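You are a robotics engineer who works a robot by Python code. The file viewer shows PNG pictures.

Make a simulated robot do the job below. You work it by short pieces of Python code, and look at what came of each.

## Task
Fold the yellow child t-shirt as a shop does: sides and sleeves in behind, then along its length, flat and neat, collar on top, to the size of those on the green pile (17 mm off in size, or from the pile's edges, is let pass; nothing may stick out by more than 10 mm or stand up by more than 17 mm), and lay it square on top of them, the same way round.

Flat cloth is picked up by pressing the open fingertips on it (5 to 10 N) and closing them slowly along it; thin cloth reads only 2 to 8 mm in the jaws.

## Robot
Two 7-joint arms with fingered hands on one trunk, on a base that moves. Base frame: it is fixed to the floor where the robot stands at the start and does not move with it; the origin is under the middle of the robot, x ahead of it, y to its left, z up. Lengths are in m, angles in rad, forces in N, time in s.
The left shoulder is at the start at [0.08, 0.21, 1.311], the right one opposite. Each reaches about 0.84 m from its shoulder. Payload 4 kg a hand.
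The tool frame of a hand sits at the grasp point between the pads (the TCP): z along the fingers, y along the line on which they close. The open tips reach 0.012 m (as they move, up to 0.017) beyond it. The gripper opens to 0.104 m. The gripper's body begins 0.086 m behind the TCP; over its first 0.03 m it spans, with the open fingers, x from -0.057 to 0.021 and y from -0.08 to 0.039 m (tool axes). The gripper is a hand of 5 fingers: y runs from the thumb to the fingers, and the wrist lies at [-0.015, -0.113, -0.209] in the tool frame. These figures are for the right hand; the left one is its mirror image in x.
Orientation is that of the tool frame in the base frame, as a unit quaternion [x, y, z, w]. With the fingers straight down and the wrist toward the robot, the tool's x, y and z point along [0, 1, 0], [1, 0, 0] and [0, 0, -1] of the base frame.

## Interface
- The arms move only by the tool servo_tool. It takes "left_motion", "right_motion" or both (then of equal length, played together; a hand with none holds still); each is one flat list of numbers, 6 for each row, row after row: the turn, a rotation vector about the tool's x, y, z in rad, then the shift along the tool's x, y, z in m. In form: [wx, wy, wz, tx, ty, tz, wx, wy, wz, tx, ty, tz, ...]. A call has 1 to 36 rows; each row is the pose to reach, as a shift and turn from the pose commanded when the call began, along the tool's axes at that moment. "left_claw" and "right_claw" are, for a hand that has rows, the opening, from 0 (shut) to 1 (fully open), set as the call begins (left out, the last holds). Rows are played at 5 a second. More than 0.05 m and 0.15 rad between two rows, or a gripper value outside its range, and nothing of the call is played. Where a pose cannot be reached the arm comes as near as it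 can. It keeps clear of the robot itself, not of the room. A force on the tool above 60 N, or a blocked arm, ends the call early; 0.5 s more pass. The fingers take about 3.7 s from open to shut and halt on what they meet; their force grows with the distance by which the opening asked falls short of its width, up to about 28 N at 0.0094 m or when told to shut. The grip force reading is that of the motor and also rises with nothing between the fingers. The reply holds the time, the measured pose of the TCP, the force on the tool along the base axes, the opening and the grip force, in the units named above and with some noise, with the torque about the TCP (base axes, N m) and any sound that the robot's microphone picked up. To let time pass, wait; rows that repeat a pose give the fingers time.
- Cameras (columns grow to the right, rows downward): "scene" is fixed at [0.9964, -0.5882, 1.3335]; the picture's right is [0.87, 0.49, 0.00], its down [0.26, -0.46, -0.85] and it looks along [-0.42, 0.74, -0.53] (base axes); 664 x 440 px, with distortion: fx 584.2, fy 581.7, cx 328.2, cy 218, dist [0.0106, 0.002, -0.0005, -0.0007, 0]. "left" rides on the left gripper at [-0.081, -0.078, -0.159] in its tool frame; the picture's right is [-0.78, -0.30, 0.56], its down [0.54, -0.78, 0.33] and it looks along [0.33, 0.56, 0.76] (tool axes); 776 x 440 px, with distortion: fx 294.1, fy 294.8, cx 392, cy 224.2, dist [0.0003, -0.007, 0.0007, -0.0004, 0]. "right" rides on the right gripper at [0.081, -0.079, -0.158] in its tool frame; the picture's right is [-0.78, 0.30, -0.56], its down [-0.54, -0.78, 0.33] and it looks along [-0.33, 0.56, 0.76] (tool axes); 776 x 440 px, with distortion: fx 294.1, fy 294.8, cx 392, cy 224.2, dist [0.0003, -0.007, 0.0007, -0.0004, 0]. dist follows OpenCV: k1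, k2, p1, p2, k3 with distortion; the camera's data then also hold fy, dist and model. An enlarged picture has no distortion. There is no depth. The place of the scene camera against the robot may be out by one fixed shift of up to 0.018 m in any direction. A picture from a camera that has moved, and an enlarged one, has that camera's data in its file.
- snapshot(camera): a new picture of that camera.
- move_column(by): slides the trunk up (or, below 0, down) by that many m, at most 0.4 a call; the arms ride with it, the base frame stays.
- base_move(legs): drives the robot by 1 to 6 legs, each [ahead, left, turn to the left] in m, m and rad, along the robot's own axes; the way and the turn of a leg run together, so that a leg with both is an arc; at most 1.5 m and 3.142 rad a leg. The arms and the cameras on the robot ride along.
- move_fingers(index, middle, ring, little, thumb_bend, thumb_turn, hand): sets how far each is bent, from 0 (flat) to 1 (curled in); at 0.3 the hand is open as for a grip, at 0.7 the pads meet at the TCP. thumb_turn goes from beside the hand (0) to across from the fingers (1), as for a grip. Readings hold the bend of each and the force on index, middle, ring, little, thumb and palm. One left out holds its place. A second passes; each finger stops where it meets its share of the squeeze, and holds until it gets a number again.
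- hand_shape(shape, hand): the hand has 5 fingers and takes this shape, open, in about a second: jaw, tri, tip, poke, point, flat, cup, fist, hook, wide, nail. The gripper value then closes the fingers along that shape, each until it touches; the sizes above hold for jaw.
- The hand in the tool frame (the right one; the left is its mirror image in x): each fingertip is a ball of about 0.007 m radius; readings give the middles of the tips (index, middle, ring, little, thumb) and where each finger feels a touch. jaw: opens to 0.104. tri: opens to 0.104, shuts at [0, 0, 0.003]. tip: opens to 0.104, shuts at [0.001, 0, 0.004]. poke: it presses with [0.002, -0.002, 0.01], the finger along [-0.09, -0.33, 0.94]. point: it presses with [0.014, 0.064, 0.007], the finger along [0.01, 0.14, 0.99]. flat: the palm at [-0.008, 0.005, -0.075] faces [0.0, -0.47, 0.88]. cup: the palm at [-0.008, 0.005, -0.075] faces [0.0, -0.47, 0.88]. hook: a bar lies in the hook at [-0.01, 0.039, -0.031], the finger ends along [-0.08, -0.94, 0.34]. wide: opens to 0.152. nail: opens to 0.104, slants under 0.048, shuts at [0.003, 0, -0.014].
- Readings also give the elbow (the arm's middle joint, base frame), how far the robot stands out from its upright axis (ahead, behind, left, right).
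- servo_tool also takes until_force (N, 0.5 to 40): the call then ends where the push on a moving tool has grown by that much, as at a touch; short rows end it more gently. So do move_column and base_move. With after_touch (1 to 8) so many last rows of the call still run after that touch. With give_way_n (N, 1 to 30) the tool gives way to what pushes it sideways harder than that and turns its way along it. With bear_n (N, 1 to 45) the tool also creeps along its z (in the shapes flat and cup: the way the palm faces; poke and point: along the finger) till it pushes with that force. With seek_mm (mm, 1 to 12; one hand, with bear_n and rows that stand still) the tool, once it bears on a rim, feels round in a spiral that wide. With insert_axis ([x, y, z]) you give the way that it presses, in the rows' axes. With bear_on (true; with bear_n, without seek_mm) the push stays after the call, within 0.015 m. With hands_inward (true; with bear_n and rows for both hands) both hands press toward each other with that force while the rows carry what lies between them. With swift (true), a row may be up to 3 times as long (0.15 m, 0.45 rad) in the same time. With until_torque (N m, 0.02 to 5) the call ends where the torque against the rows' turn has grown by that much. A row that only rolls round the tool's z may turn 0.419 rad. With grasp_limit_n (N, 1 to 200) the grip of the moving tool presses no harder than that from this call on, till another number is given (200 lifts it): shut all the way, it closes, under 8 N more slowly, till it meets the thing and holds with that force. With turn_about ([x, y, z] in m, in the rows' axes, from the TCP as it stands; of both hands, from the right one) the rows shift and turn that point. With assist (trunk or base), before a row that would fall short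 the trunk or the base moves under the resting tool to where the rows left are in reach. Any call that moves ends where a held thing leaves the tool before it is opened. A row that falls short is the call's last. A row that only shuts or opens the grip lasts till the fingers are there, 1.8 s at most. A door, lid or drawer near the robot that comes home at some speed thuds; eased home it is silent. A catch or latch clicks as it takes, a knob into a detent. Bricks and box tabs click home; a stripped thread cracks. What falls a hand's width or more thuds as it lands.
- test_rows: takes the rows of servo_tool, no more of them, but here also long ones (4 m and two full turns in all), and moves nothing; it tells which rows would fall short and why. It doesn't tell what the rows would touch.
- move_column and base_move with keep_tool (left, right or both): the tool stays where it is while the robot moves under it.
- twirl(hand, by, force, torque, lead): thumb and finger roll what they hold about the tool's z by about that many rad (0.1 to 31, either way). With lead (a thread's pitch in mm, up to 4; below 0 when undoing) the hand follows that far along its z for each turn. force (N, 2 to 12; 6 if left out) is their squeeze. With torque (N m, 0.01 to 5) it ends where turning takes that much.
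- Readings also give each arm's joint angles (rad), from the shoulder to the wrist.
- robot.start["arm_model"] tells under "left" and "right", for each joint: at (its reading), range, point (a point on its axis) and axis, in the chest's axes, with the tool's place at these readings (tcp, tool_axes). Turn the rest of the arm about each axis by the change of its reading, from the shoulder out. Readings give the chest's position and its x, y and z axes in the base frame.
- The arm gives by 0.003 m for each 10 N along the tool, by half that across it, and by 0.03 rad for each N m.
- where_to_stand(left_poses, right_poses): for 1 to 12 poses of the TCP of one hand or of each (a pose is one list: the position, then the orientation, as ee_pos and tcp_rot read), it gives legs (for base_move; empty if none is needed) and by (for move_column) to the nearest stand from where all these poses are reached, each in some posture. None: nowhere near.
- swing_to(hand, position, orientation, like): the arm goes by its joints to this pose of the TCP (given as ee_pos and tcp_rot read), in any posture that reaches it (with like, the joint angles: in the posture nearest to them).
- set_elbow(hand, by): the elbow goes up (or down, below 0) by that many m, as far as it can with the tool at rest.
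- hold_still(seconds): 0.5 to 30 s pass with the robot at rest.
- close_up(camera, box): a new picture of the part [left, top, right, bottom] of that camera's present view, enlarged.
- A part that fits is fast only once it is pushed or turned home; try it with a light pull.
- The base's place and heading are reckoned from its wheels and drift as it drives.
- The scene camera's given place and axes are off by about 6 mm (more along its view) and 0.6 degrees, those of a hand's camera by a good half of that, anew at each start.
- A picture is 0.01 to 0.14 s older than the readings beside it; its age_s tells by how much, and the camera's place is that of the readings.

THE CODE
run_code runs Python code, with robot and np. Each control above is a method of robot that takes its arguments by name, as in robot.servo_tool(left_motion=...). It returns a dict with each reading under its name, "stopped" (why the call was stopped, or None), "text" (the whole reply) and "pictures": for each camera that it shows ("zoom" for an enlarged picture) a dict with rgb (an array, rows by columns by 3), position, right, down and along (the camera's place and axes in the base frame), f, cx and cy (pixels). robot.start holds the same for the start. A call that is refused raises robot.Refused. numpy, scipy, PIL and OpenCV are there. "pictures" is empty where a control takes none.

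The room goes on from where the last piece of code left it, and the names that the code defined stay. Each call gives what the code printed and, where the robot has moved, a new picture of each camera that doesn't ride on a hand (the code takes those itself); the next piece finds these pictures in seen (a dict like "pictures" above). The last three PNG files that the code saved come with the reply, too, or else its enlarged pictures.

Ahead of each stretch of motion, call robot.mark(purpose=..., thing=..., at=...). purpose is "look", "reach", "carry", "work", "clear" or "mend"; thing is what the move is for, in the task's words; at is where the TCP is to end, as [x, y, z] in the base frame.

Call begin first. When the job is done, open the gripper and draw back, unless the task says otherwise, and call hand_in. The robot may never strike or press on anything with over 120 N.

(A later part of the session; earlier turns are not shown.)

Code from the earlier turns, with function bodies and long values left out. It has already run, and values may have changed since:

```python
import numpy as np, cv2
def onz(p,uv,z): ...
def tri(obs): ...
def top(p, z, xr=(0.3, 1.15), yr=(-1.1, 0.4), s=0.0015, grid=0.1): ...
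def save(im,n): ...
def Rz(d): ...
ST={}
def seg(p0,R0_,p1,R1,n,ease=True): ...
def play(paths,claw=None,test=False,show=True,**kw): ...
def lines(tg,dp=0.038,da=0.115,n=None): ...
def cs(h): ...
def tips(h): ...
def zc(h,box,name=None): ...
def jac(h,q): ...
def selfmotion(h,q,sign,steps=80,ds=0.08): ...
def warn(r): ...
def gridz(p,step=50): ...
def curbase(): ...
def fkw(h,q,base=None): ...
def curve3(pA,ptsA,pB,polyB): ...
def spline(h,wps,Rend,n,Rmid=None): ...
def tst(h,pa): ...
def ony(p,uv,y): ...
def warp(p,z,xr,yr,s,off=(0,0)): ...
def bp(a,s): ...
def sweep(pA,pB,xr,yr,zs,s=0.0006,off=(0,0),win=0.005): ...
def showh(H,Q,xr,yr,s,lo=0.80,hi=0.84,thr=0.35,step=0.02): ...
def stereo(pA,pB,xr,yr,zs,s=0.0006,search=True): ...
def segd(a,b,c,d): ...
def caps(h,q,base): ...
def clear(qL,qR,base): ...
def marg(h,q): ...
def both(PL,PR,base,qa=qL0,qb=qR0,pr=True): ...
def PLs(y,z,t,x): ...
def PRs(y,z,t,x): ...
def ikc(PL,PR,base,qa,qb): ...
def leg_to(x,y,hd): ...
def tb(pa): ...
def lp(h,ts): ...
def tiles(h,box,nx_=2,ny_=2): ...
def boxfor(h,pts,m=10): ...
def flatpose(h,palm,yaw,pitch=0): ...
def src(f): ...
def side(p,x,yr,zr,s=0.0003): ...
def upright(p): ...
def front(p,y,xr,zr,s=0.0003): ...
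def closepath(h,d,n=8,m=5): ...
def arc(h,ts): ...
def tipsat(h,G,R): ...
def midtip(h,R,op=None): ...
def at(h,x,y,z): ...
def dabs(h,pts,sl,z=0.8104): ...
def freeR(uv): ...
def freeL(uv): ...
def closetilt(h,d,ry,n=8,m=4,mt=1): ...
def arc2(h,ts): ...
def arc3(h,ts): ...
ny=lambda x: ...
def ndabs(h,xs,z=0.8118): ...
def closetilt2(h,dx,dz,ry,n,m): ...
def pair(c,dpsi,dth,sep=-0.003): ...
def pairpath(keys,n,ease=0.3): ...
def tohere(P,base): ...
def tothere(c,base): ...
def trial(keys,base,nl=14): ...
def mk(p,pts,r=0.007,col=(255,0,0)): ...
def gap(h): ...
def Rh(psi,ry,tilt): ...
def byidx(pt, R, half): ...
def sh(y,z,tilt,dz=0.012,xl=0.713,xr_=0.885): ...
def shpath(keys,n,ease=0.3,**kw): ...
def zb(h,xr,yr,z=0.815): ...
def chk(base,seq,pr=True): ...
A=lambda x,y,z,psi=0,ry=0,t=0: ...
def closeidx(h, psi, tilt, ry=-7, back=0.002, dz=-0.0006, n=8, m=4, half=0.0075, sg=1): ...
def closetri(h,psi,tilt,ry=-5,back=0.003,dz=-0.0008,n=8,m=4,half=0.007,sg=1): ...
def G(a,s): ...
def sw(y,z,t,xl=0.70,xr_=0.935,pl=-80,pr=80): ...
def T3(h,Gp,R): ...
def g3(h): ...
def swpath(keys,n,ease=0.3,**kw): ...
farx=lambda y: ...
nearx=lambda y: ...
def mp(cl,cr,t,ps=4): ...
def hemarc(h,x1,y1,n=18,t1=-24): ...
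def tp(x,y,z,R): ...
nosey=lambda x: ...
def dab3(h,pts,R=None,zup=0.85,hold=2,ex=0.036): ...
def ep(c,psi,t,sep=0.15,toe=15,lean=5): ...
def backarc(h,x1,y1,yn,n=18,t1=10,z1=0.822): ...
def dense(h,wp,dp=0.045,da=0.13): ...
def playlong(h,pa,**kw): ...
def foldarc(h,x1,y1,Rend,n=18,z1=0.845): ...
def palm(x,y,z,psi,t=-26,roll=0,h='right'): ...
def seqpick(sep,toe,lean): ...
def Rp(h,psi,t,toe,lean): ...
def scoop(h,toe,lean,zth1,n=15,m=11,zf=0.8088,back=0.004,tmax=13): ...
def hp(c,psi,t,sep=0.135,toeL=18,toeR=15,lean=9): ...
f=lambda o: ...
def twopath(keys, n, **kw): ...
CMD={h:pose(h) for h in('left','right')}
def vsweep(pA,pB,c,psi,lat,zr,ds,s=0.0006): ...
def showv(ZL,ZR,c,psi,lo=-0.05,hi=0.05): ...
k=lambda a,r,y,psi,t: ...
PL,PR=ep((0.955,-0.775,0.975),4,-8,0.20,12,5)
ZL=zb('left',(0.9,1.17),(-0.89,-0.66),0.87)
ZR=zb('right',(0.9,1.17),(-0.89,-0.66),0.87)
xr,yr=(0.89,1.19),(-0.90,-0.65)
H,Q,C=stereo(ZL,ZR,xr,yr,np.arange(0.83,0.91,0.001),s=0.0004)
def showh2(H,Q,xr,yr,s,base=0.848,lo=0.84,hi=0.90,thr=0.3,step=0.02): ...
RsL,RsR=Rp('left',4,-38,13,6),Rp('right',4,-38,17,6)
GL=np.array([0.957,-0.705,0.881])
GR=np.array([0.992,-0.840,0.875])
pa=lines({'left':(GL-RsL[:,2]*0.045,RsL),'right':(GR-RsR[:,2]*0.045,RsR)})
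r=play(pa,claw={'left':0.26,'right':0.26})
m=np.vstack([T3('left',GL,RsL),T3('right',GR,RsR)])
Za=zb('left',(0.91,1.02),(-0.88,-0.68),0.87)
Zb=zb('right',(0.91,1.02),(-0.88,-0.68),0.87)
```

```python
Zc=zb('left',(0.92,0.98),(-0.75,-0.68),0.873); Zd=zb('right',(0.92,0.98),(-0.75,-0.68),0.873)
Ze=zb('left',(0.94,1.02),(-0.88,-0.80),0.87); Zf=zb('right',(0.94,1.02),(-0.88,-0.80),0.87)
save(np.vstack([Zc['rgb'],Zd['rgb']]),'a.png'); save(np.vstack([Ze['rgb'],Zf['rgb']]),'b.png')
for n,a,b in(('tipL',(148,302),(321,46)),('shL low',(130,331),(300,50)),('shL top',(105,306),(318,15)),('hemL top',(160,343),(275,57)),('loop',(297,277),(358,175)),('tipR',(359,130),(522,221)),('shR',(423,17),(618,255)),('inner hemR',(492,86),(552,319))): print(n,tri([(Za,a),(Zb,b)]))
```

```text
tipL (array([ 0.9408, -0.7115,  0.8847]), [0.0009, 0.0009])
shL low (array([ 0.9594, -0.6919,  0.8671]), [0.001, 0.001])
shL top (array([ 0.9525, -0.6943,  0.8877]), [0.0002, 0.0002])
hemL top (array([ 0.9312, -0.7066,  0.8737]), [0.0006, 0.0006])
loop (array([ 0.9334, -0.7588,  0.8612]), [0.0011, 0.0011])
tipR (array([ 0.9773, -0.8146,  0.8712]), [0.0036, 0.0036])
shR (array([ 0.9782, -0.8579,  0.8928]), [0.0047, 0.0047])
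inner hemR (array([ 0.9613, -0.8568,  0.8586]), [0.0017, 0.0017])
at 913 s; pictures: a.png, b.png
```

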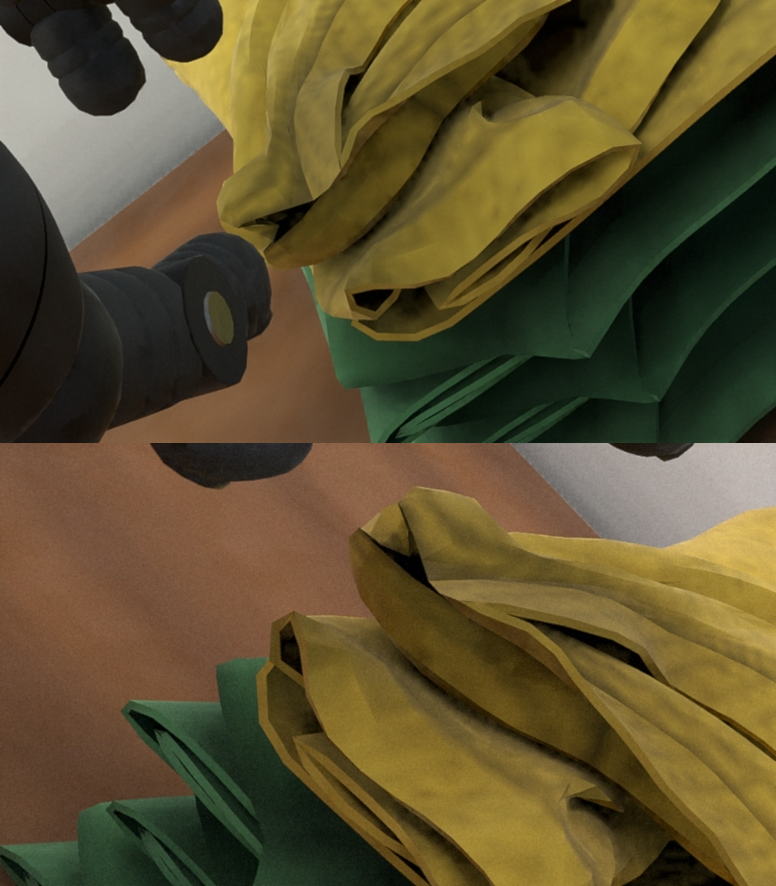

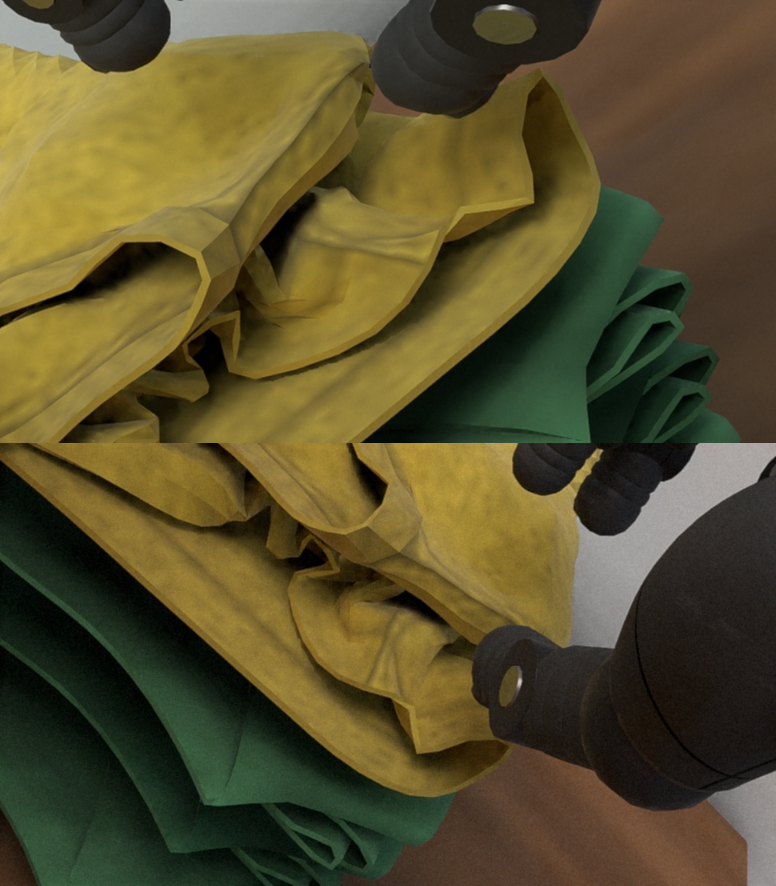

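```python
for n,a,b in(('tipR',(213,272),(368,118)),('seam',(233,222),(415,103)),('under',(345,160),(490,190)),('innerhem',(460,208),(398,258)),('innerhem2',(533,201),(417,308)),('fold',(325,190),(445,203))): print(n,tri([(Ze,a),(Zf,b)]))
for n,a,b in(('tipL',(312,197),(428,143)),('corner',(273,228),(402,58)),('low',(268,262),(352,90)),('hemtop',(350,293),(296,172))): print(n,tri([(Zc,a),(Zd,b)]))
print(np.array(ST['left_fingertips'])[[0,1,4]],np.array(ST['right_fingertips'])[[0,1,4]])
```

```text
tipR (array([ 0.9829, -0.8205,  0.87  ]), [0.0003, 0.0003])
seam (array([ 0.9766, -0.8256,  0.881 ]), [0.003, 0.003])
under (array([ 1.0022, -0.854 ,  0.8656]), [0.0037, 0.0037])
innerhem (array([ 0.9523, -0.8449,  0.8697]), [0.0008, 0.0008])
innerhem2 (array([ 0.958 , -0.8558,  0.8606]), [0.0014, 0.0014])
fold (array([ 0.9991, -0.8481,  0.8605]), [0.0002, 0.0002])
tipL (array([ 0.9419, -0.7115,  0.8846]), [0.0006, 0.0006])
corner (array([ 0.9366, -0.7047,  0.8906]), [0.0034, 0.0034])
low (array([ 0.9432, -0.6972,  0.8802]), [0.0014, 0.0014])
hemtop (array([ 0.9296, -0.7082,  0.8743]), [0.0014, 0.0014])
[[-0.0083  0.0211  0.0035]
 [ 0.0094  0.0207  0.0038]
 [-0.0004 -0.0221  0.0032]] [[ 0.0089  0.0207  0.004 ]
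 [-0.0088  0.0215  0.0037]
 [ 0.0001 -0.0218  0.0031]]
at 913 s; pictures: none, as the robot has not moved
```

```python
thl=[(0.921,-0.708,0.887),(0.927,-0.712,0.875),(0.934,-0.712,0.8705),(0.945,-0.712,0.868),(0.956,-0.712,0.867)]
thr=[(0.961,-0.847,0.880),(0.969,-0.843,0.868),(0.977,-0.841,0.864),(0.988,-0.838,0.8625),(0.999,-0.835,0.862)]
pa={'left':[(byidx(t,RsL,-0.022),RsL) for t in thl],'right':[(byidx(t,RsR,-0.022),RsR) for t in thr]}
print(f(chk(curbase(),[(pa['left'][-1],pa['right'][-1])])),tb(pa))
r=play(pa); warn(r); print(tips('left')[[0,1,4]],tips('right')[[0,1,4]])
Zc=zb('left',(0.92,1.0),(-0.76,-0.68),0.873); Zd=zb('right',(0.92,1.0),(-0.76,-0.68),0.873)
Ze=zb('left',(0.94,1.03),(-0.88,-0.80),0.87); Zf=zb('right',(0.94,1.03),(-0.88,-0.80),0.87)
save(np.vstack([Zc['rgb'],Zd['rgb']]),'a.png'); save(np.vstack([Ze['rgb'],Zf['rgb']]),'b.png')
```

```text
[(0.0, 1.02, -0.002)] every row is in reach
left fingertips at the last pose, as now bent (base frame): [[0.987, -0.728, 0.893], [0.99, -0.71, 0.894], [0.935, -0.686, 0.924], [0.932, -0.675, 0.93], [0.955, -0.712, 0.868]]
right fingertips at the last pose, as now bent (base frame): [[1.026, -0.812, 0.888], [1.033, -0.829, 0.89], [0.982, -0.862, 0.921], [0.982, -0.873, 0.927], [0.999, -0.835, 0.864]]
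t 914.9 stopped: None
  left [0.9706, -0.7151, 0.8835] F [-1.8, 0.7, 2.2] open 0.0246 grip 0.0 elbow [0.828, -0.411, 1.118] ff [0.0, 0.1, 0.1, 0.0, 0.0, 0.0]
  right [1.0124, -0.8285, 0.8792] F [-0.1, -0.9, 1.4] open 0.0281 grip 0.1 elbow [0.509, -0.906, 0.942] ff [0.1, 0.1, 0.0, 0.0, 0.0, 0.0]
   left off target [ 0.0002  0.0004 -0.0002] 0.008
   right off target [ 0.0001 -0.0004  0.0006] 0.005
[]
[[ 0.9876 -0.727   0.8932]
 [ 0.9905 -0.7095  0.8937]
 [ 0.9565 -0.7124  0.8671]] [[ 1.0263 -0.8126  0.8879]
 [ 1.0331 -0.8287  0.8904]
 [ 0.9984 -0.8349  0.8635]]
at 918 s; pictures: scene, a.png, b.png
```

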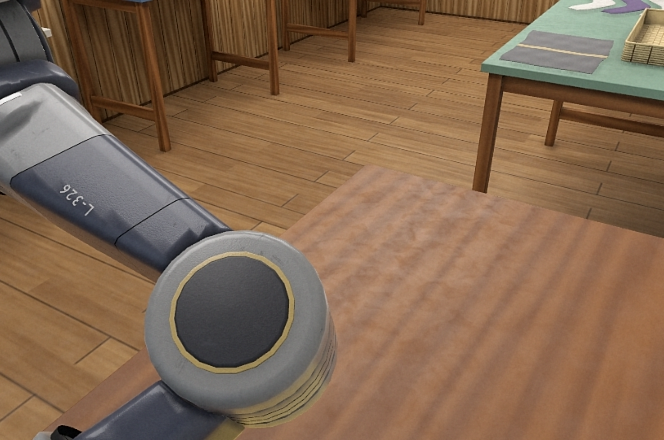

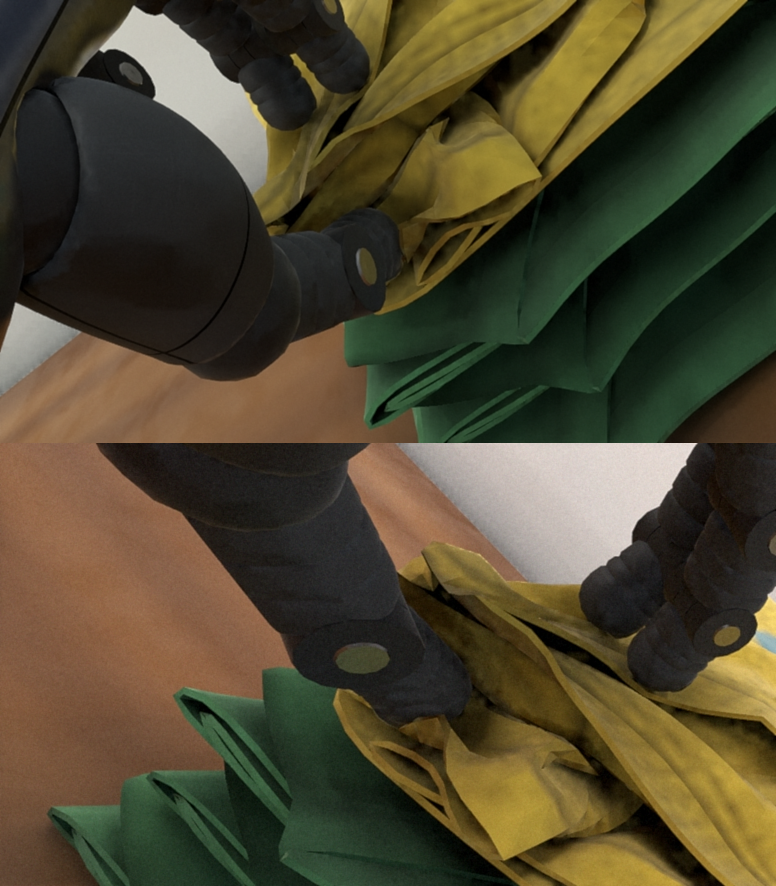

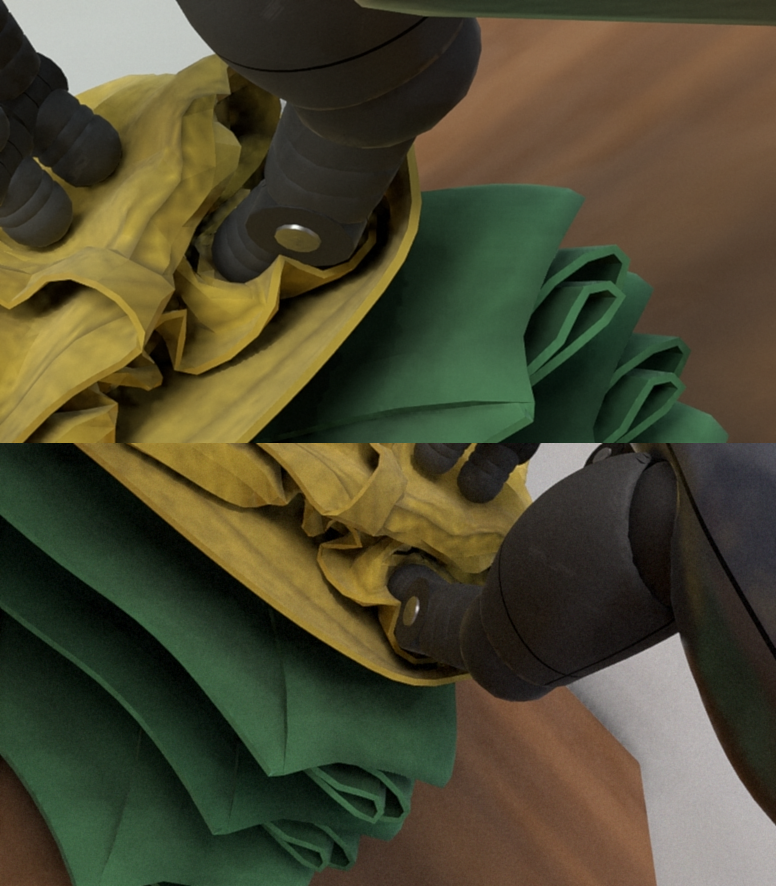

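```python
for n,A_,a,B_,b in(('tipL',Zc,(300,205),Zd,(455,144)),('hemL',Zc,(385,312),Zd,(338,247)),('loop',Zc,(541,178),Zd,(503,415)),('gtipL',Zc,(520,345),Zd,(281,414)),('gshL',Zc,(348,364),Zd,(264,226)),('tipR',Ze,(148,345),Zf,(366,97)),('innerhem',Ze,(281,258),Zf,(397,158)),('gtipR',Ze,(535,405),Zf,(277,332)),('gshR',Ze,(584,197),Zf,(448,343))): print(n,tri([(A_,a),(B_,b)]))
pl=cs('left'); pr=cs('right'); print(np.linalg.norm(pl['position']-pr['position'])); save(pl['rgb'],'a.png'); save(pr['rgb'],'b.png')
```

```text
tipL (array([ 0.9553, -0.7085,  0.8833]), [0.0015, 0.0015])
hemL (array([ 0.9493, -0.707 ,  0.8553]), [0.0023, 0.0023])
loop (array([ 0.9422, -0.7526,  0.8619]), [0.0013, 0.0013])
gtipL (array([ 0.9341, -0.7284,  0.8393]), [0.0006, 0.0006])
gshL (array([ 0.9548, -0.6889,  0.8448]), [0.0008, 0.0008])
tipR (array([ 1.0745, -0.8218,  0.825 ]), [0.0016, 0.0016])
innerhem (array([ 0.9872, -0.8335,  0.8628]), [0.0012, 0.0012])
gtipR (array([ 0.9439, -0.8361,  0.8411]), [0.0007, 0.0007])
gshR (array([ 0.9916, -0.8808,  0.8335]), [0.0009, 0.0009])
0.04402043108969561
at 918 s; pictures: a.png, b.png
```

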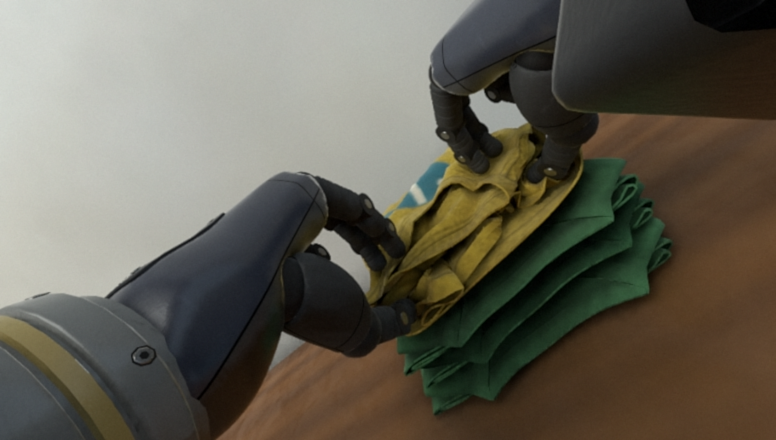

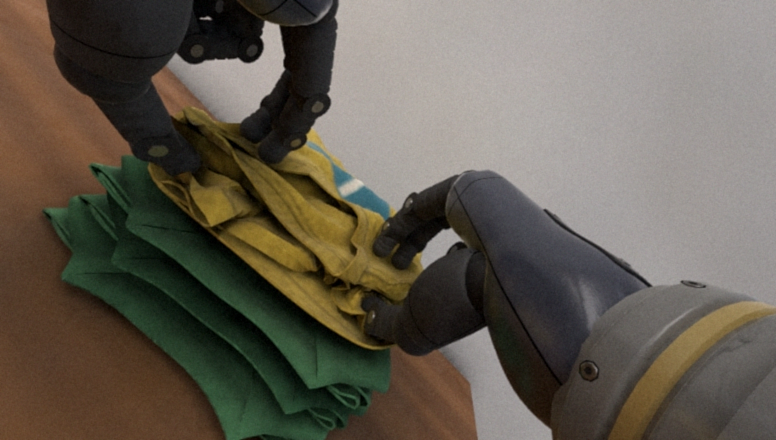

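```python
print('gtipL',onz(Zd,(281,414),0.8446),onz(Zc,(520,345),0.8446),'was .9173 -.7334')
print('gtipR',onz(Zf,(277,332),0.8444),onz(Ze,(535,405),0.8444),'was .9269 -.832')
print('gshR',onz(Zf,(448,343),0.846),onz(Ze,(584,197),0.846),'was .9613 -.8725')
print('tipL',onz(Zd,(455,144),0.8846),'tipR',onz(Ze,(148,345),0.872),onz(Zf,(366,97),0.872))
print('hem outer',[onz(Zf,uv,0.852).round(3) for uv in((100,12),(250,135),(400,238))],[onz(Zb,uv,0.852).round(3) for uv in((400,220),(470,283),(545,340))])
print(pl['position'],pr['position'])
```

```text
gtipL [ 0.9297 -0.7317  0.8446] [ 0.927  -0.731   0.8446] was .9173 -.7334
gtipR [ 0.9412 -0.835   0.8444] [ 0.9387 -0.8344  0.8444] was .9269 -.832
gshR [ 0.9751 -0.8727  0.846 ] [ 0.9699 -0.8698  0.846 ] was .9613 -.8725
tipL [ 0.9559 -0.7083  0.8846] tipR [ 0.9705 -0.8049  0.872 ] [ 0.9826 -0.8161  0.872 ]
hem outer [array([ 0.96 , -0.761,  0.852]), array([ 0.968, -0.803,  0.852]), array([ 0.982, -0.848,  0.852])] [array([ 0.946, -0.779,  0.852]), array([ 0.95 , -0.819,  0.852]), array([ 0.959, -0.861,  0.852])]
[ 0.798  -0.7761  0.9528] [ 0.8288 -0.8072  0.9479]
at 918 s; pictures: none, as the robot has not moved
```

```python
print('g3L',onz(pr,(62,277),0.8062),onz(pl,(491,400),0.8062),'was .9227 -.7245'); print('g3R',onz(pl,(649,293),0.8041),'was .9276 -.8238')
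print('prev views: g3L',onz(Zb,(203,213),0.8062),'g3R',onz(Zb,(380,388),0.8041),onz(Za,(551,286),0.8041),'tipL',onz(Zb,(261,163),0.8446),onz(Za,(275,371),0.8446),'tipR',onz(Zb,(452,344),0.8444),onz(Za,(515,190),0.8444))
print('table corner now',onz(pr,(470,384),0.802),'prev',onz(Zb,(699,366),0.802))
print(ST['robot x, y, heading'])
```

```text
g3L [ 0.9256 -0.7242  0.8062] [ 0.9236 -0.7237  0.8062] was .9227 -.7245
g3R [ 0.9274 -0.8238  0.8041] was .9276 -.8238
prev views: g3L [ 0.9248 -0.7248  0.8062] g3R [ 0.9282 -0.8243  0.8041] [ 0.9253 -0.8219  0.8041] tipL [ 0.9227 -0.7326  0.8446] [ 0.9199 -0.7327  0.8446] tipR [ 0.9276 -0.8316  0.8444] [ 0.9246 -0.8295  0.8444]
table corner now [ 1.1701 -1.016   0.802 ] prev [ 1.1606 -1.014   0.802 ]
[0.4314, -0.5499, -0.183]
at 918 s; pictures: none, as the robot has not moved
```

```python
RsL2,RsR2=Rp('left',4,-38,14,8),Rp('right',4,-38,18,8)
tL,tR=np.array([0.965,-0.713,0.880]),np.array([1.006,-0.832,0.876])
print(f(chk(curbase(),[((tL,RsL2),(tR,RsR2))])))
pa={}
for h,t,R in(('left',tL,RsL2),('right',tR,RsR2)):
    s=seg(*CMD[h],t,R,4); pa[h]=s+[s[-1]]*3
r=play(pa,claw={'left':0,'right':0},grasp_limit_n=12); warn(r); print(g3('left'),g3('right'))
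tg={h:(CMD[h][0]+np.array([-0.006,0,0.028]),CMD[h][1]) for h in('left','right')}
r=play(lines(tg,n=4)); print(g3('left'),g3('right'))
ZL=zc('left',[330,80,730,420]); ZR=zc('right',[60,80,460,420]); save(ZL['rgb'],'a.png'); save(ZR['rgb'],'b.png')
```

```text
[(0.0, 1.06, 0.015)]
t 919.6 stopped: None
  left [0.9651, -0.7138, 0.8806] F [-0.6, 0.6, 3.0] open 0.0 grip 12.0 elbow [0.829, -0.404, 1.117] ff [0.0, 0.0, 0.0, 0.0, 0.0, 0.1]
  right [1.0058, -0.8319, 0.8757] F [1.0, 0.9, 1.9] open 0.0105 grip 11.8 elbow [0.506, -0.906, 0.941] ff [0.1, 0.0, 0.0, 0.0, 0.0, 0.1]
   left off target [ 0.0001 -0.0008  0.0006] 0.005
   right off target [-0.0002  0.0001 -0.0003] 0.002
[]
[0.0162 0.0166 0.0139] [0.0203 0.0197 0.0177]
t 921.4 stopped: None
  left [0.9586, -0.7134, 0.9082] F [0.2, -1.1, 0.1] open 0.0 grip 11.6 elbow [0.834, -0.4, 1.132] ff [0.0, 0.0, 0.0, 0.1, 0.0, 0.0]
  right [1.0002, -0.8322, 0.9033] F [0.7, 0.1, 0.4] open 0.007 grip 11.8 elbow [0.504, -0.911, 0.944] ff [0.1, 0.0, 0.1, 0.0, 0.1, 0.1]
   left off target [-0.0005  0.0004 -0.0004] 0.0
   right off target [ 0.0004 -0.0003 -0.0004] 0.003
[0.0155 0.0166 0.0136] [0.0189 0.0193 0.0165]
at 923 s; pictures: scene, a.png, b.png
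```

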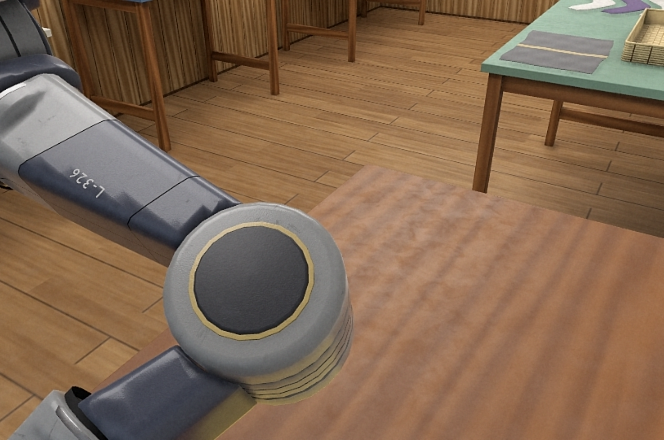

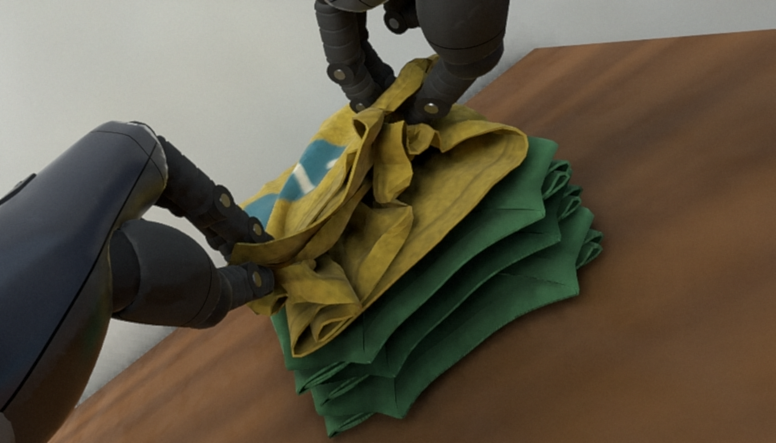

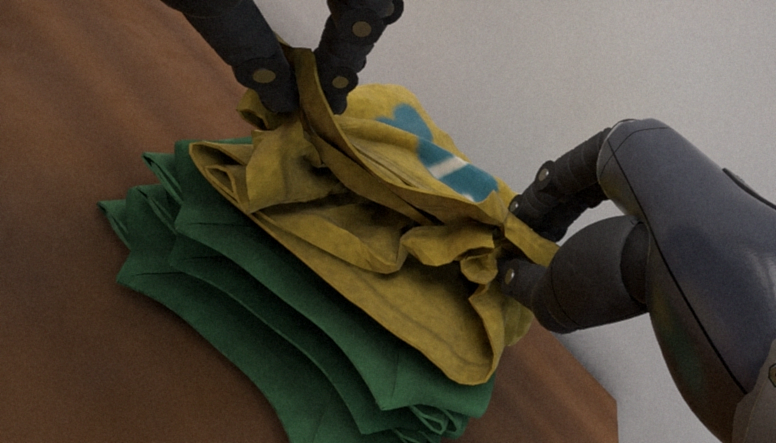

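```python
Zc=zb('left',(0.93,1.0),(-0.77,-0.68),0.885); Zd=zb('right',(0.93,1.0),(-0.77,-0.68),0.885)
Ze=zb('left',(0.95,1.03),(-0.88,-0.78),0.885); Zf=zb('right',(0.95,1.03),(-0.88,-0.78),0.885)
save(np.vstack([Zc['rgb'],Zd['rgb']]),'a.png'); save(np.vstack([Ze['rgb'],Zf['rgb']]),'b.png')
```

```text
at 924 s; pictures: a.png, b.png
```

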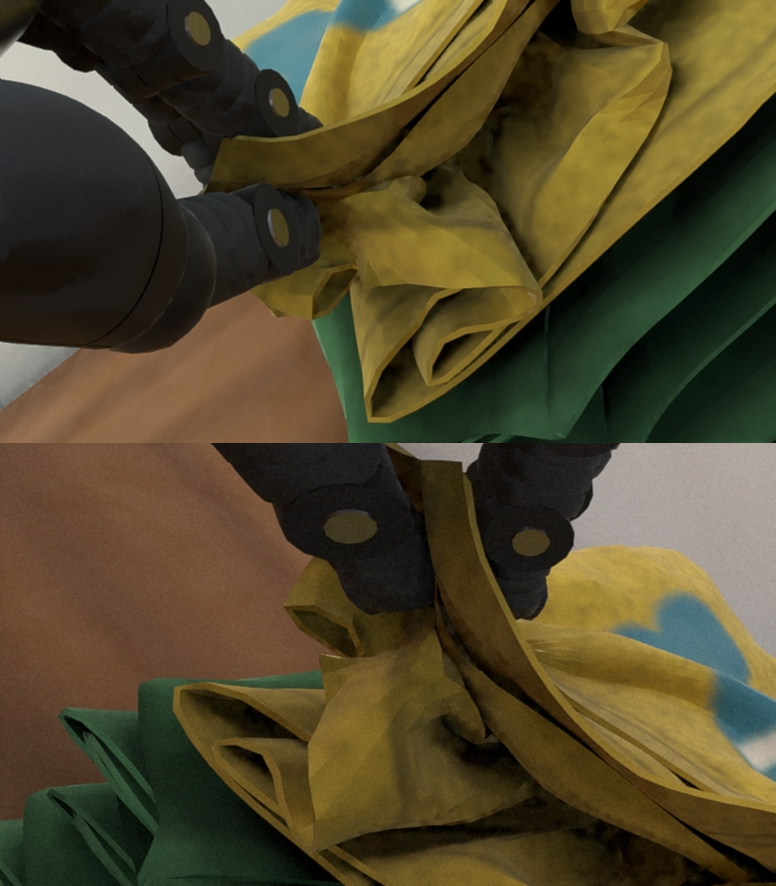

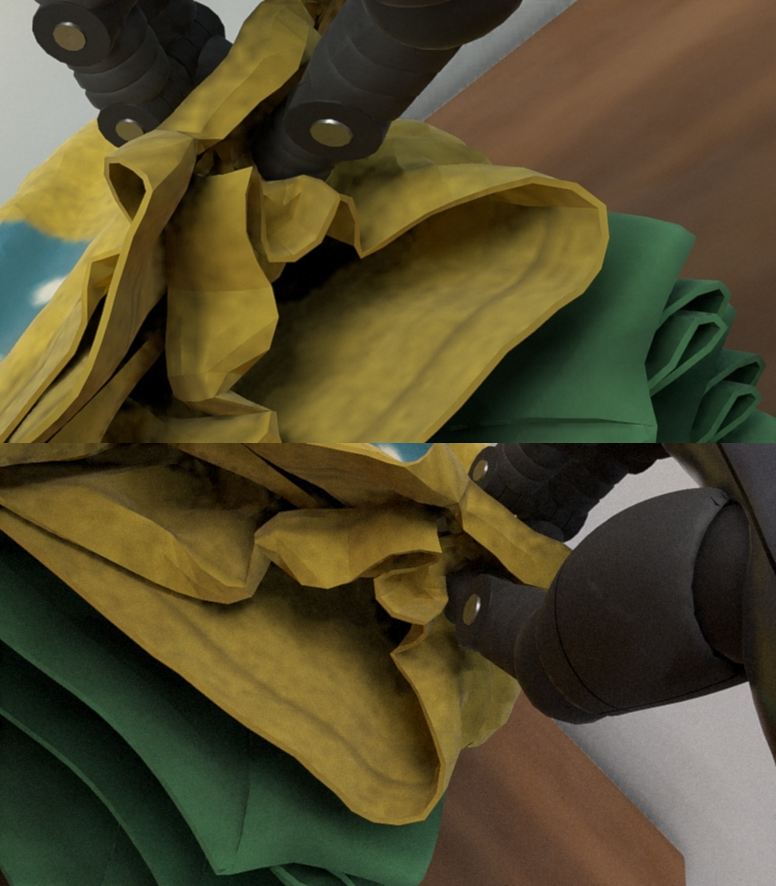

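```python
RsL3,RsR3=Rp('left',4,-50,14,8),Rp('right',4,-50,18,8)
pa={}
for h,R in(('left',RsL3),('right',RsR3)):
    th=tips(h)[4]+np.array([0.002,0,0.008]); s=seg(*CMD[h],byidx(th,R,-0.008),R,3); pa[h]=s
print(f(chk(curbase(),[(pa['left'][-1],pa['right'][-1])])))
r=play(pa,show=False)
pa={}
for h in('left','right'):
    p,R=CMD[h]; s=seg(p,R,p+R[:,1]*0.007+np.array([0,0,0.003]),R,3); pa[h]=s+[s[-1]]*2
r=play(pa,claw={'left':0.15,'right':0.18}); warn(r); print(g3('left'),g3('right'))
Zc=zb('left',(0.93,1.0),(-0.77,-0.68),0.89); Zd=zb('right',(0.93,1.0),(-0.77,-0.68),0.89)
Ze=zb('left',(0.95,1.03),(-0.88,-0.78),0.89); Zf=zb('right',(0.95,1.03),(-0.88,-0.78),0.89)
save(np.vstack([Zc['rgb'],Zd['rgb']]),'a.png'); save(np.vstack([Ze['rgb'],Zf['rgb']]),'b.png')
```

```text
[(0.0, 1.04, 0.014)]
t 927.0 stopped: None
  left [0.9628, -0.714, 0.9244] F [-0.8, 1.3, 0.1] open 0.0164 grip 0.0 elbow [0.829, -0.418, 1.129] ff [0.1, 0.0, 0.0, 0.1, 0.0, 0.0]
  right [1.0012, -0.8273, 0.9227] F [-0.6, 0.0, -0.3] open 0.0203 grip 0.0 elbow [0.49, -0.88, 0.929] ff [0.0, 0.0, 0.0, 0.1, 0.1, 0.1]
   left off target [0.0001 0.0003 0.0003] 0.002
   right off target [-0.0005  0.0003  0.0005] 0.003
[]
[0.0319 0.0322 0.0308] [0.0348 0.0333 0.033 ]
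at 927 s; pictures: scene, a.png, b.png
```

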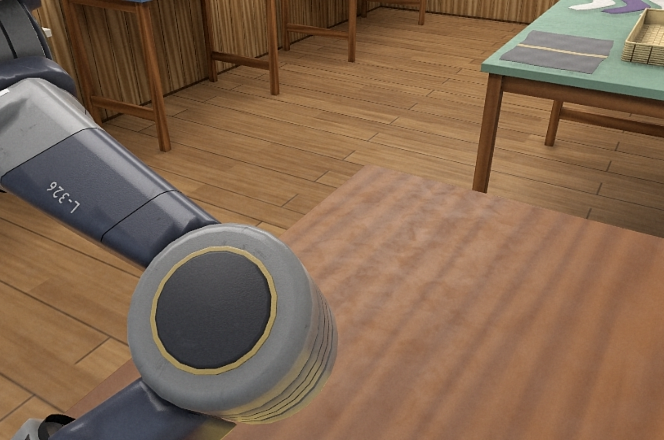

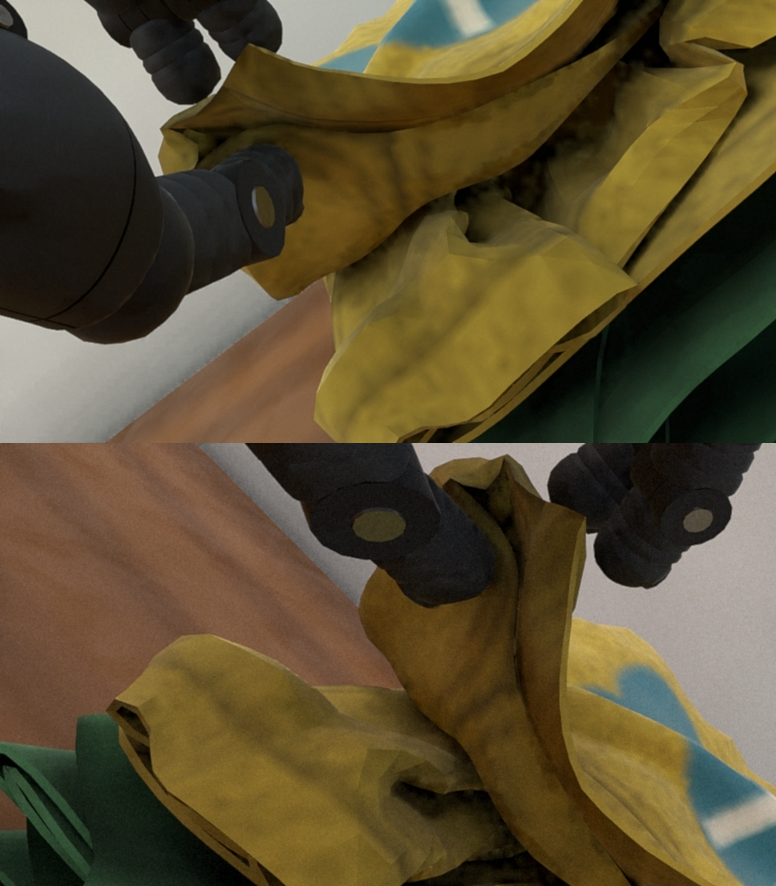

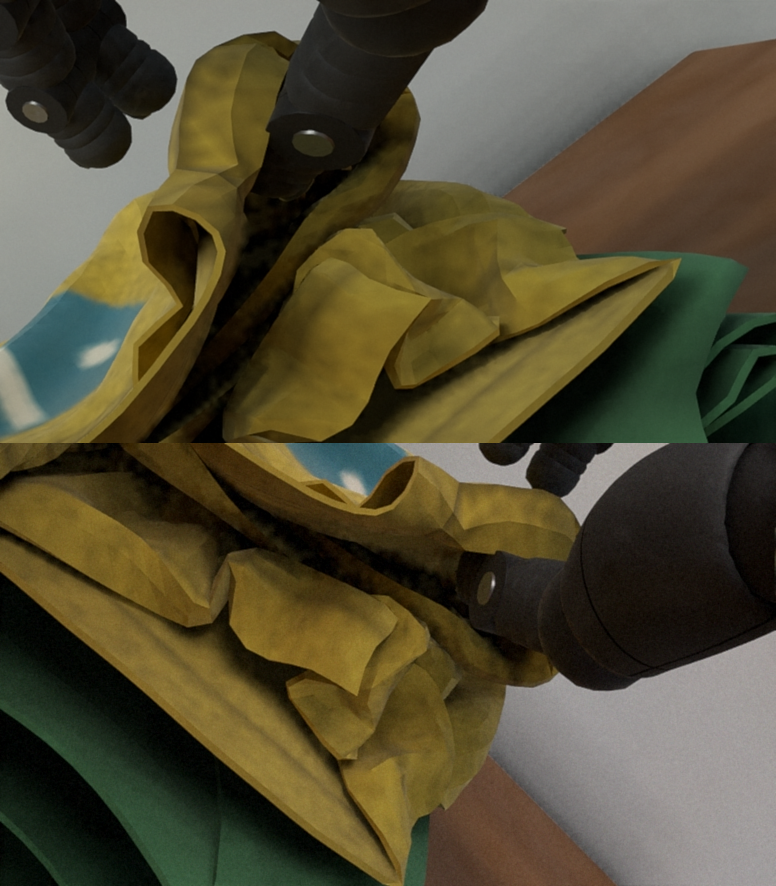

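```python
pa={}
for h in('left','right'):
    p,R=CMD[h]; s=seg(p,R,p-R[:,1]*0.006+np.array([0.005,0,0]),R,3); pa[h]=s+[s[-1]]*3
r=play(pa,claw={'left':0,'right':0},grasp_limit_n=14); warn(r); print(g3('left'),g3('right'))
ZL=zc('left',[330,80,730,420]); ZR=zc('right',[60,80,460,420]); save(ZL['rgb'],'a.png'); save(ZR['rgb'],'b.png')
```

```text
t 928.7 stopped: None
  left [0.964, -0.7129, 0.9196] F [-0.9, 0.5, 2.9] open 0.0 grip 13.7 elbow [0.829, -0.418, 1.126] ff [0.0, 0.1, 0.1, 0.0, 0.0, 0.1]
  right [1.0033, -0.8291, 0.9176] F [-0.5, 1.4, 2.6] open 0.0 grip 14.2 elbow [0.492, -0.879, 0.929] ff [0.1, 0.0, 0.1, 0.0, 0.0, 0.1]
   left off target [-0.0001 -0.0001 -0.0002] 0.0
   right off target [ 0.0004  0.0003 -0.0005] 0.0
[]
[0.0152 0.017  0.0134] [0.0147 0.0148 0.0117]
at 930 s; pictures: scene, a.png, b.png
```

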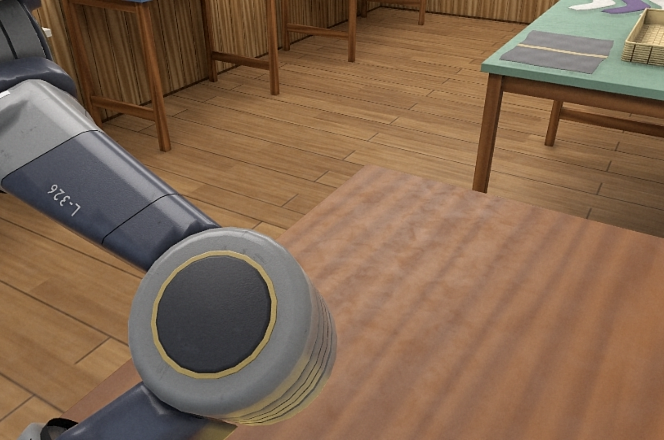

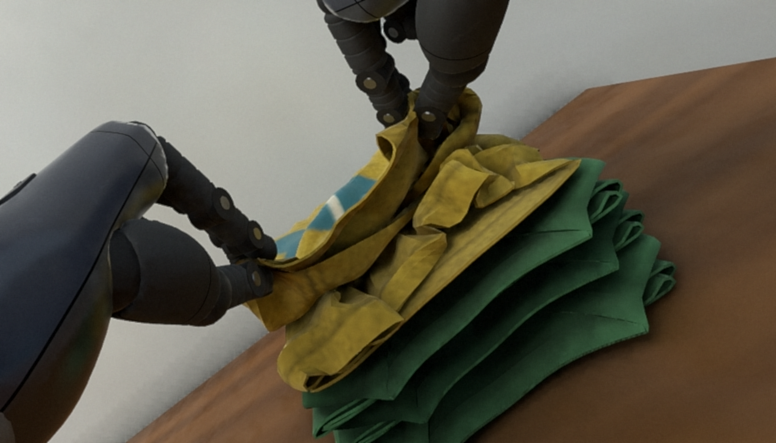

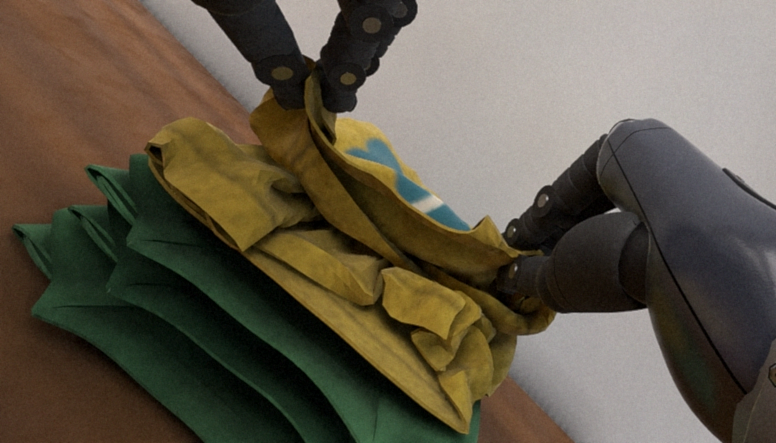

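```python
for n,a,b in(('hemL',(305,390),(146,150)),('hemR',(582,160),(468,432)),('loop',(403,318),(241,250)),('gtipL',(395,399),(126,243)),('gshL',(303,404),(131,155)),('g3L',(0,0),(32,312)),('tipR',(383,138),(487,216)),('tipL',(258,262),(318,62))): print(n,tri([(ZL,a),(ZR,b)]))
print('gtipL',onz(ZR,(126,243),0.8446),onz(ZL,(395,399),0.8446),'gtipR',onz(ZL,(591,235),0.8444),'g3L',onz(ZR,(32,312),0.8062),'g3R',onz(ZL,(649,331),0.8041))
print('hem edge',[onz(ZR,uv,0.853).round(3) for uv in((175,200),(245,255),(330,320),(400,378),(468,432))])
```

```text
hemL (array([ 0.9442, -0.6979,  0.8561]), [0.0005, 0.0005])
hemR (array([ 0.9647, -0.8627,  0.8553]), [0.0013, 0.0013])
loop (array([ 0.9349, -0.7555,  0.8615]), [0.0006, 0.0006])
gtipL (array([ 0.9237, -0.7324,  0.8436]), [0.0012, 0.0012])
gshL (array([ 0.9497, -0.6902,  0.8474]), [0.0, 0.0])
g3L (array([ 0.7986, -0.7893,  0.9492]), [0.0296, 0.0296])
tipR (array([ 0.9766, -0.8053,  0.9213]), [0.0027, 0.0027])
tipL (array([ 0.9427, -0.7227,  0.9213]), [0.0045, 0.0045])
gtipL [ 0.9242 -0.7321  0.8446] [ 0.9204 -0.7333  0.8446] gtipR [ 0.9327 -0.8321  0.8444] g3L [ 0.9252 -0.7246  0.8062] g3R [ 0.9277 -0.8238  0.8041]
hem edge [array([ 0.942, -0.721,  0.853]), array([ 0.948, -0.751,  0.853]), array([ 0.957, -0.79 ,  0.853]), array([ 0.964, -0.827,  0.853]), array([ 0.971, -0.864,  0.853])]
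at 930 s; pictures: none, as the robot has not moved
```

```python
robot.mark(purpose='mend',thing='shoulders of the yellow t-shirt',at=[0.936,-0.718,0.888])
RsL4,RsR4=Rp('left',4,-44,13,8),Rp('right',4,-44,15,8)
pa={'left':spline('left',[[0.957,-0.714,0.924],[0.945,-0.716,0.912],[0.936,-0.718,0.890]],RsL4,9),'right':spline('right',[[0.985,-0.832,0.925],[0.962,-0.835,0.913],[0.947,-0.837,0.889]],RsR4,9)}
print(tb(pa),f(chk(curbase(),[(pa['left'][i],pa['right'][i]) for i in(2,5,8)])))
r=play(pa); warn(r); print(g3('left'),g3('right'))
ZL=zc('left',[330,80,730,420]); ZR=zc('right',[60,80,460,420]); save(ZL['rgb'],'a.png'); save(ZR['rgb'],'b.png')
```

```text
every row is in reach
left fingertips at the last pose, as now bent (base frame): [[0.938, -0.726, 0.888], [0.943, -0.713, 0.889], [0.891, -0.686, 0.935], [0.89, -0.674, 0.938], [0.931, -0.715, 0.88]]
right fingertips at the last pose, as now bent (base frame): [[0.948, -0.829, 0.888], [0.956, -0.845, 0.888], [0.908, -0.874, 0.936], [0.908, -0.886, 0.94], [0.945, -0.84, 0.88]] [(0.0, 1.02, 0.007), (0.0, 0.99, 0.001), (0.0, 0.99, -0.002)]
t 933.7 stopped: None
  left [0.9357, -0.7175, 0.8901] F [0.6, 0.4, 1.8] open 0.0 grip 13.7 elbow [0.821, -0.425, 1.108] ff [0.0, 0.0, 0.0, 0.0, 0.0, 0.1]
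  right [0.9469, -0.8374, 0.8896] F [1.9, 0.8, 3.5] open 0.0 grip 13.5 elbow [0.453, -0.826, 0.914] ff [0.0, 0.0, 0.0, 0.0, 0.0, 0.0]
   left off target [-0.0003  0.0005  0.0001] 0.006
   right off target [-0.0001 -0.0004  0.0006] 0.005
[]
[0.015  0.0153 0.013 ] [0.0147 0.0148 0.0117]
at 935 s; pictures: scene, a.png, b.png
```

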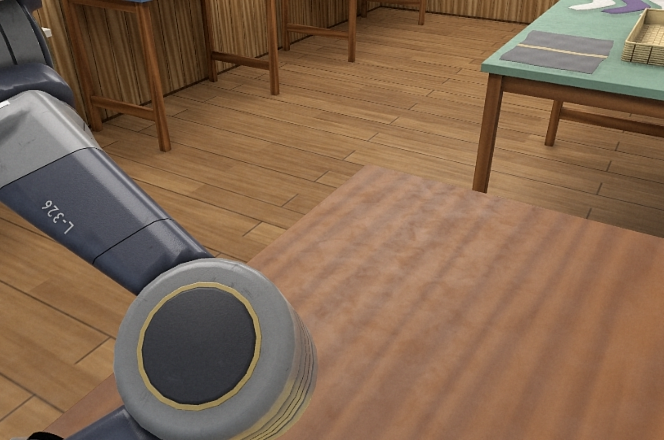

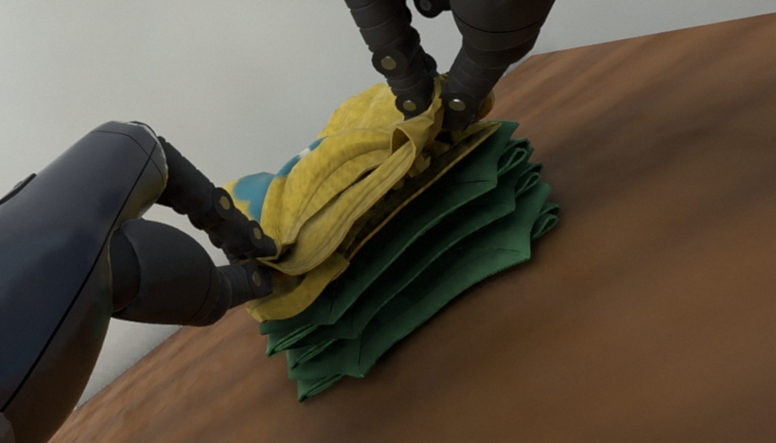

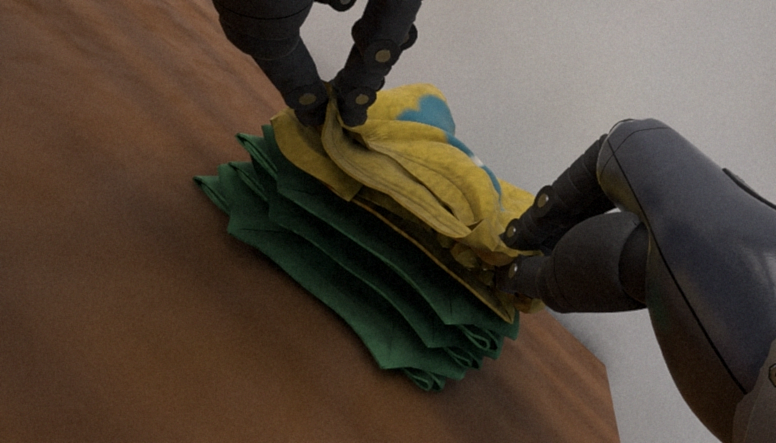

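```python
print('gtipL',onz(ZR,(279,193),0.8446),onz(ZL,(333,324),0.8446),'gtipR',onz(ZL,(497,184),0.8444),onz(ZR,(446,324),0.8444))
robot.mark(purpose='clear',thing='yellow t-shirt',at=[0.955,-0.675,0.975])
pa={}
for h,sg in(('left',1),('right',-1)):
    p,R=CMD[h]; y=R[:,1]; b=Rz(4)@np.array([-1,0,0]); up=np.array([0,0,1.]); l=np.array([0,sg,0.])
    q=p+y*0.004-up*0.002
    s=[(p+y*0.002-up*0.001,R),(q,R),(q,R),(q,R),(q+b*0.008+l*0.001,R),(q+b*0.022+l*0.004+up*0.002,R),(q+b*0.040+l*0.012+up*0.012,R),(q+b*0.046+l*0.024+up*0.04,R)]
    pa[h]=s
PL,PR=ep((0.955,-0.775,0.985),4,-8,0.20,12,5)
pa['left']+=seg(*pa['left'][-1],*PL,7); pa['right']+=seg(*pa['right'][-1],*PR,7)
print(tb(pa))
r=play(pa,claw={'left':0.2,'right':0.2}); warn(r)
ZL=zb('left',(0.9,1.17),(-0.89,-0.66),0.87); ZR=zb('right',(0.9,1.17),(-0.89,-0.66),0.87); save(np.vstack([ZL['rgb'],ZR['rgb']]),'a.png')
xr,yr=(0.89,1.19),(-0.90,-0.65)
H,Q,C=stereo(ZL,ZR,xr,yr,np.arange(0.83,0.92,0.001),s=0.0004)
save(showh2(H,Q,xr,yr,0.0004),'b.png'); save(np.hstack([top(ZL,0.875,xr,yr,0.0004,0.02),top(ZR,0.875,xr,yr,0.0004,0.02)]),'c.png')
```

```text
gtipL [ 0.9159 -0.7368  0.8446] [ 0.9127 -0.734   0.8446] gtipR [ 0.927  -0.8317  0.8444] [ 0.9303 -0.8329  0.8444]
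every row is in reach
left fingertips at the last pose, as now bent (base frame): [[0.949, -0.683, 0.981], [0.953, -0.67, 0.98], [0.938, -0.644, 1.047], [0.938, -0.632, 1.05], [0.939, -0.673, 0.979]]
right fingertips at the last pose, as now bent (base frame): [[0.962, -0.866, 0.982], [0.969, -0.883, 0.979], [0.957, -0.906, 1.048], [0.959, -0.918, 1.052], [0.954, -0.877, 0.979]]
t 940.2 stopped: None
  left [0.9475, -0.6749, 0.984] F [-0.7, 1.3, 0.6] open 0.0207 grip 0.1 elbow [0.842, -0.328, 1.169] ff [0.0, 0.0, 0.0, 0.1, 0.0, 0.1]
  right [0.9625, -0.8749, 0.9849] F [0.1, 1.2, 1.1] open 0.0218 grip 0.0 elbow [0.571, -0.992, 1.029] ff [0.0, 0.1, 0.0, 0.0, 0.1, 0.1]
   left off target [-0.0005  0.0003 -0.001 ] 0.005
   right off target [ 0.0005 -0.0001 -0.0001] 0.002
[]
offset -0.002 [0.09  0.112 0.167 0.202 0.147 0.092 0.075 0.068 0.064 0.062 0.061] dv 0.3989314331251003
at 940 s; pictures: scene, a.png, b.png, c.png
```

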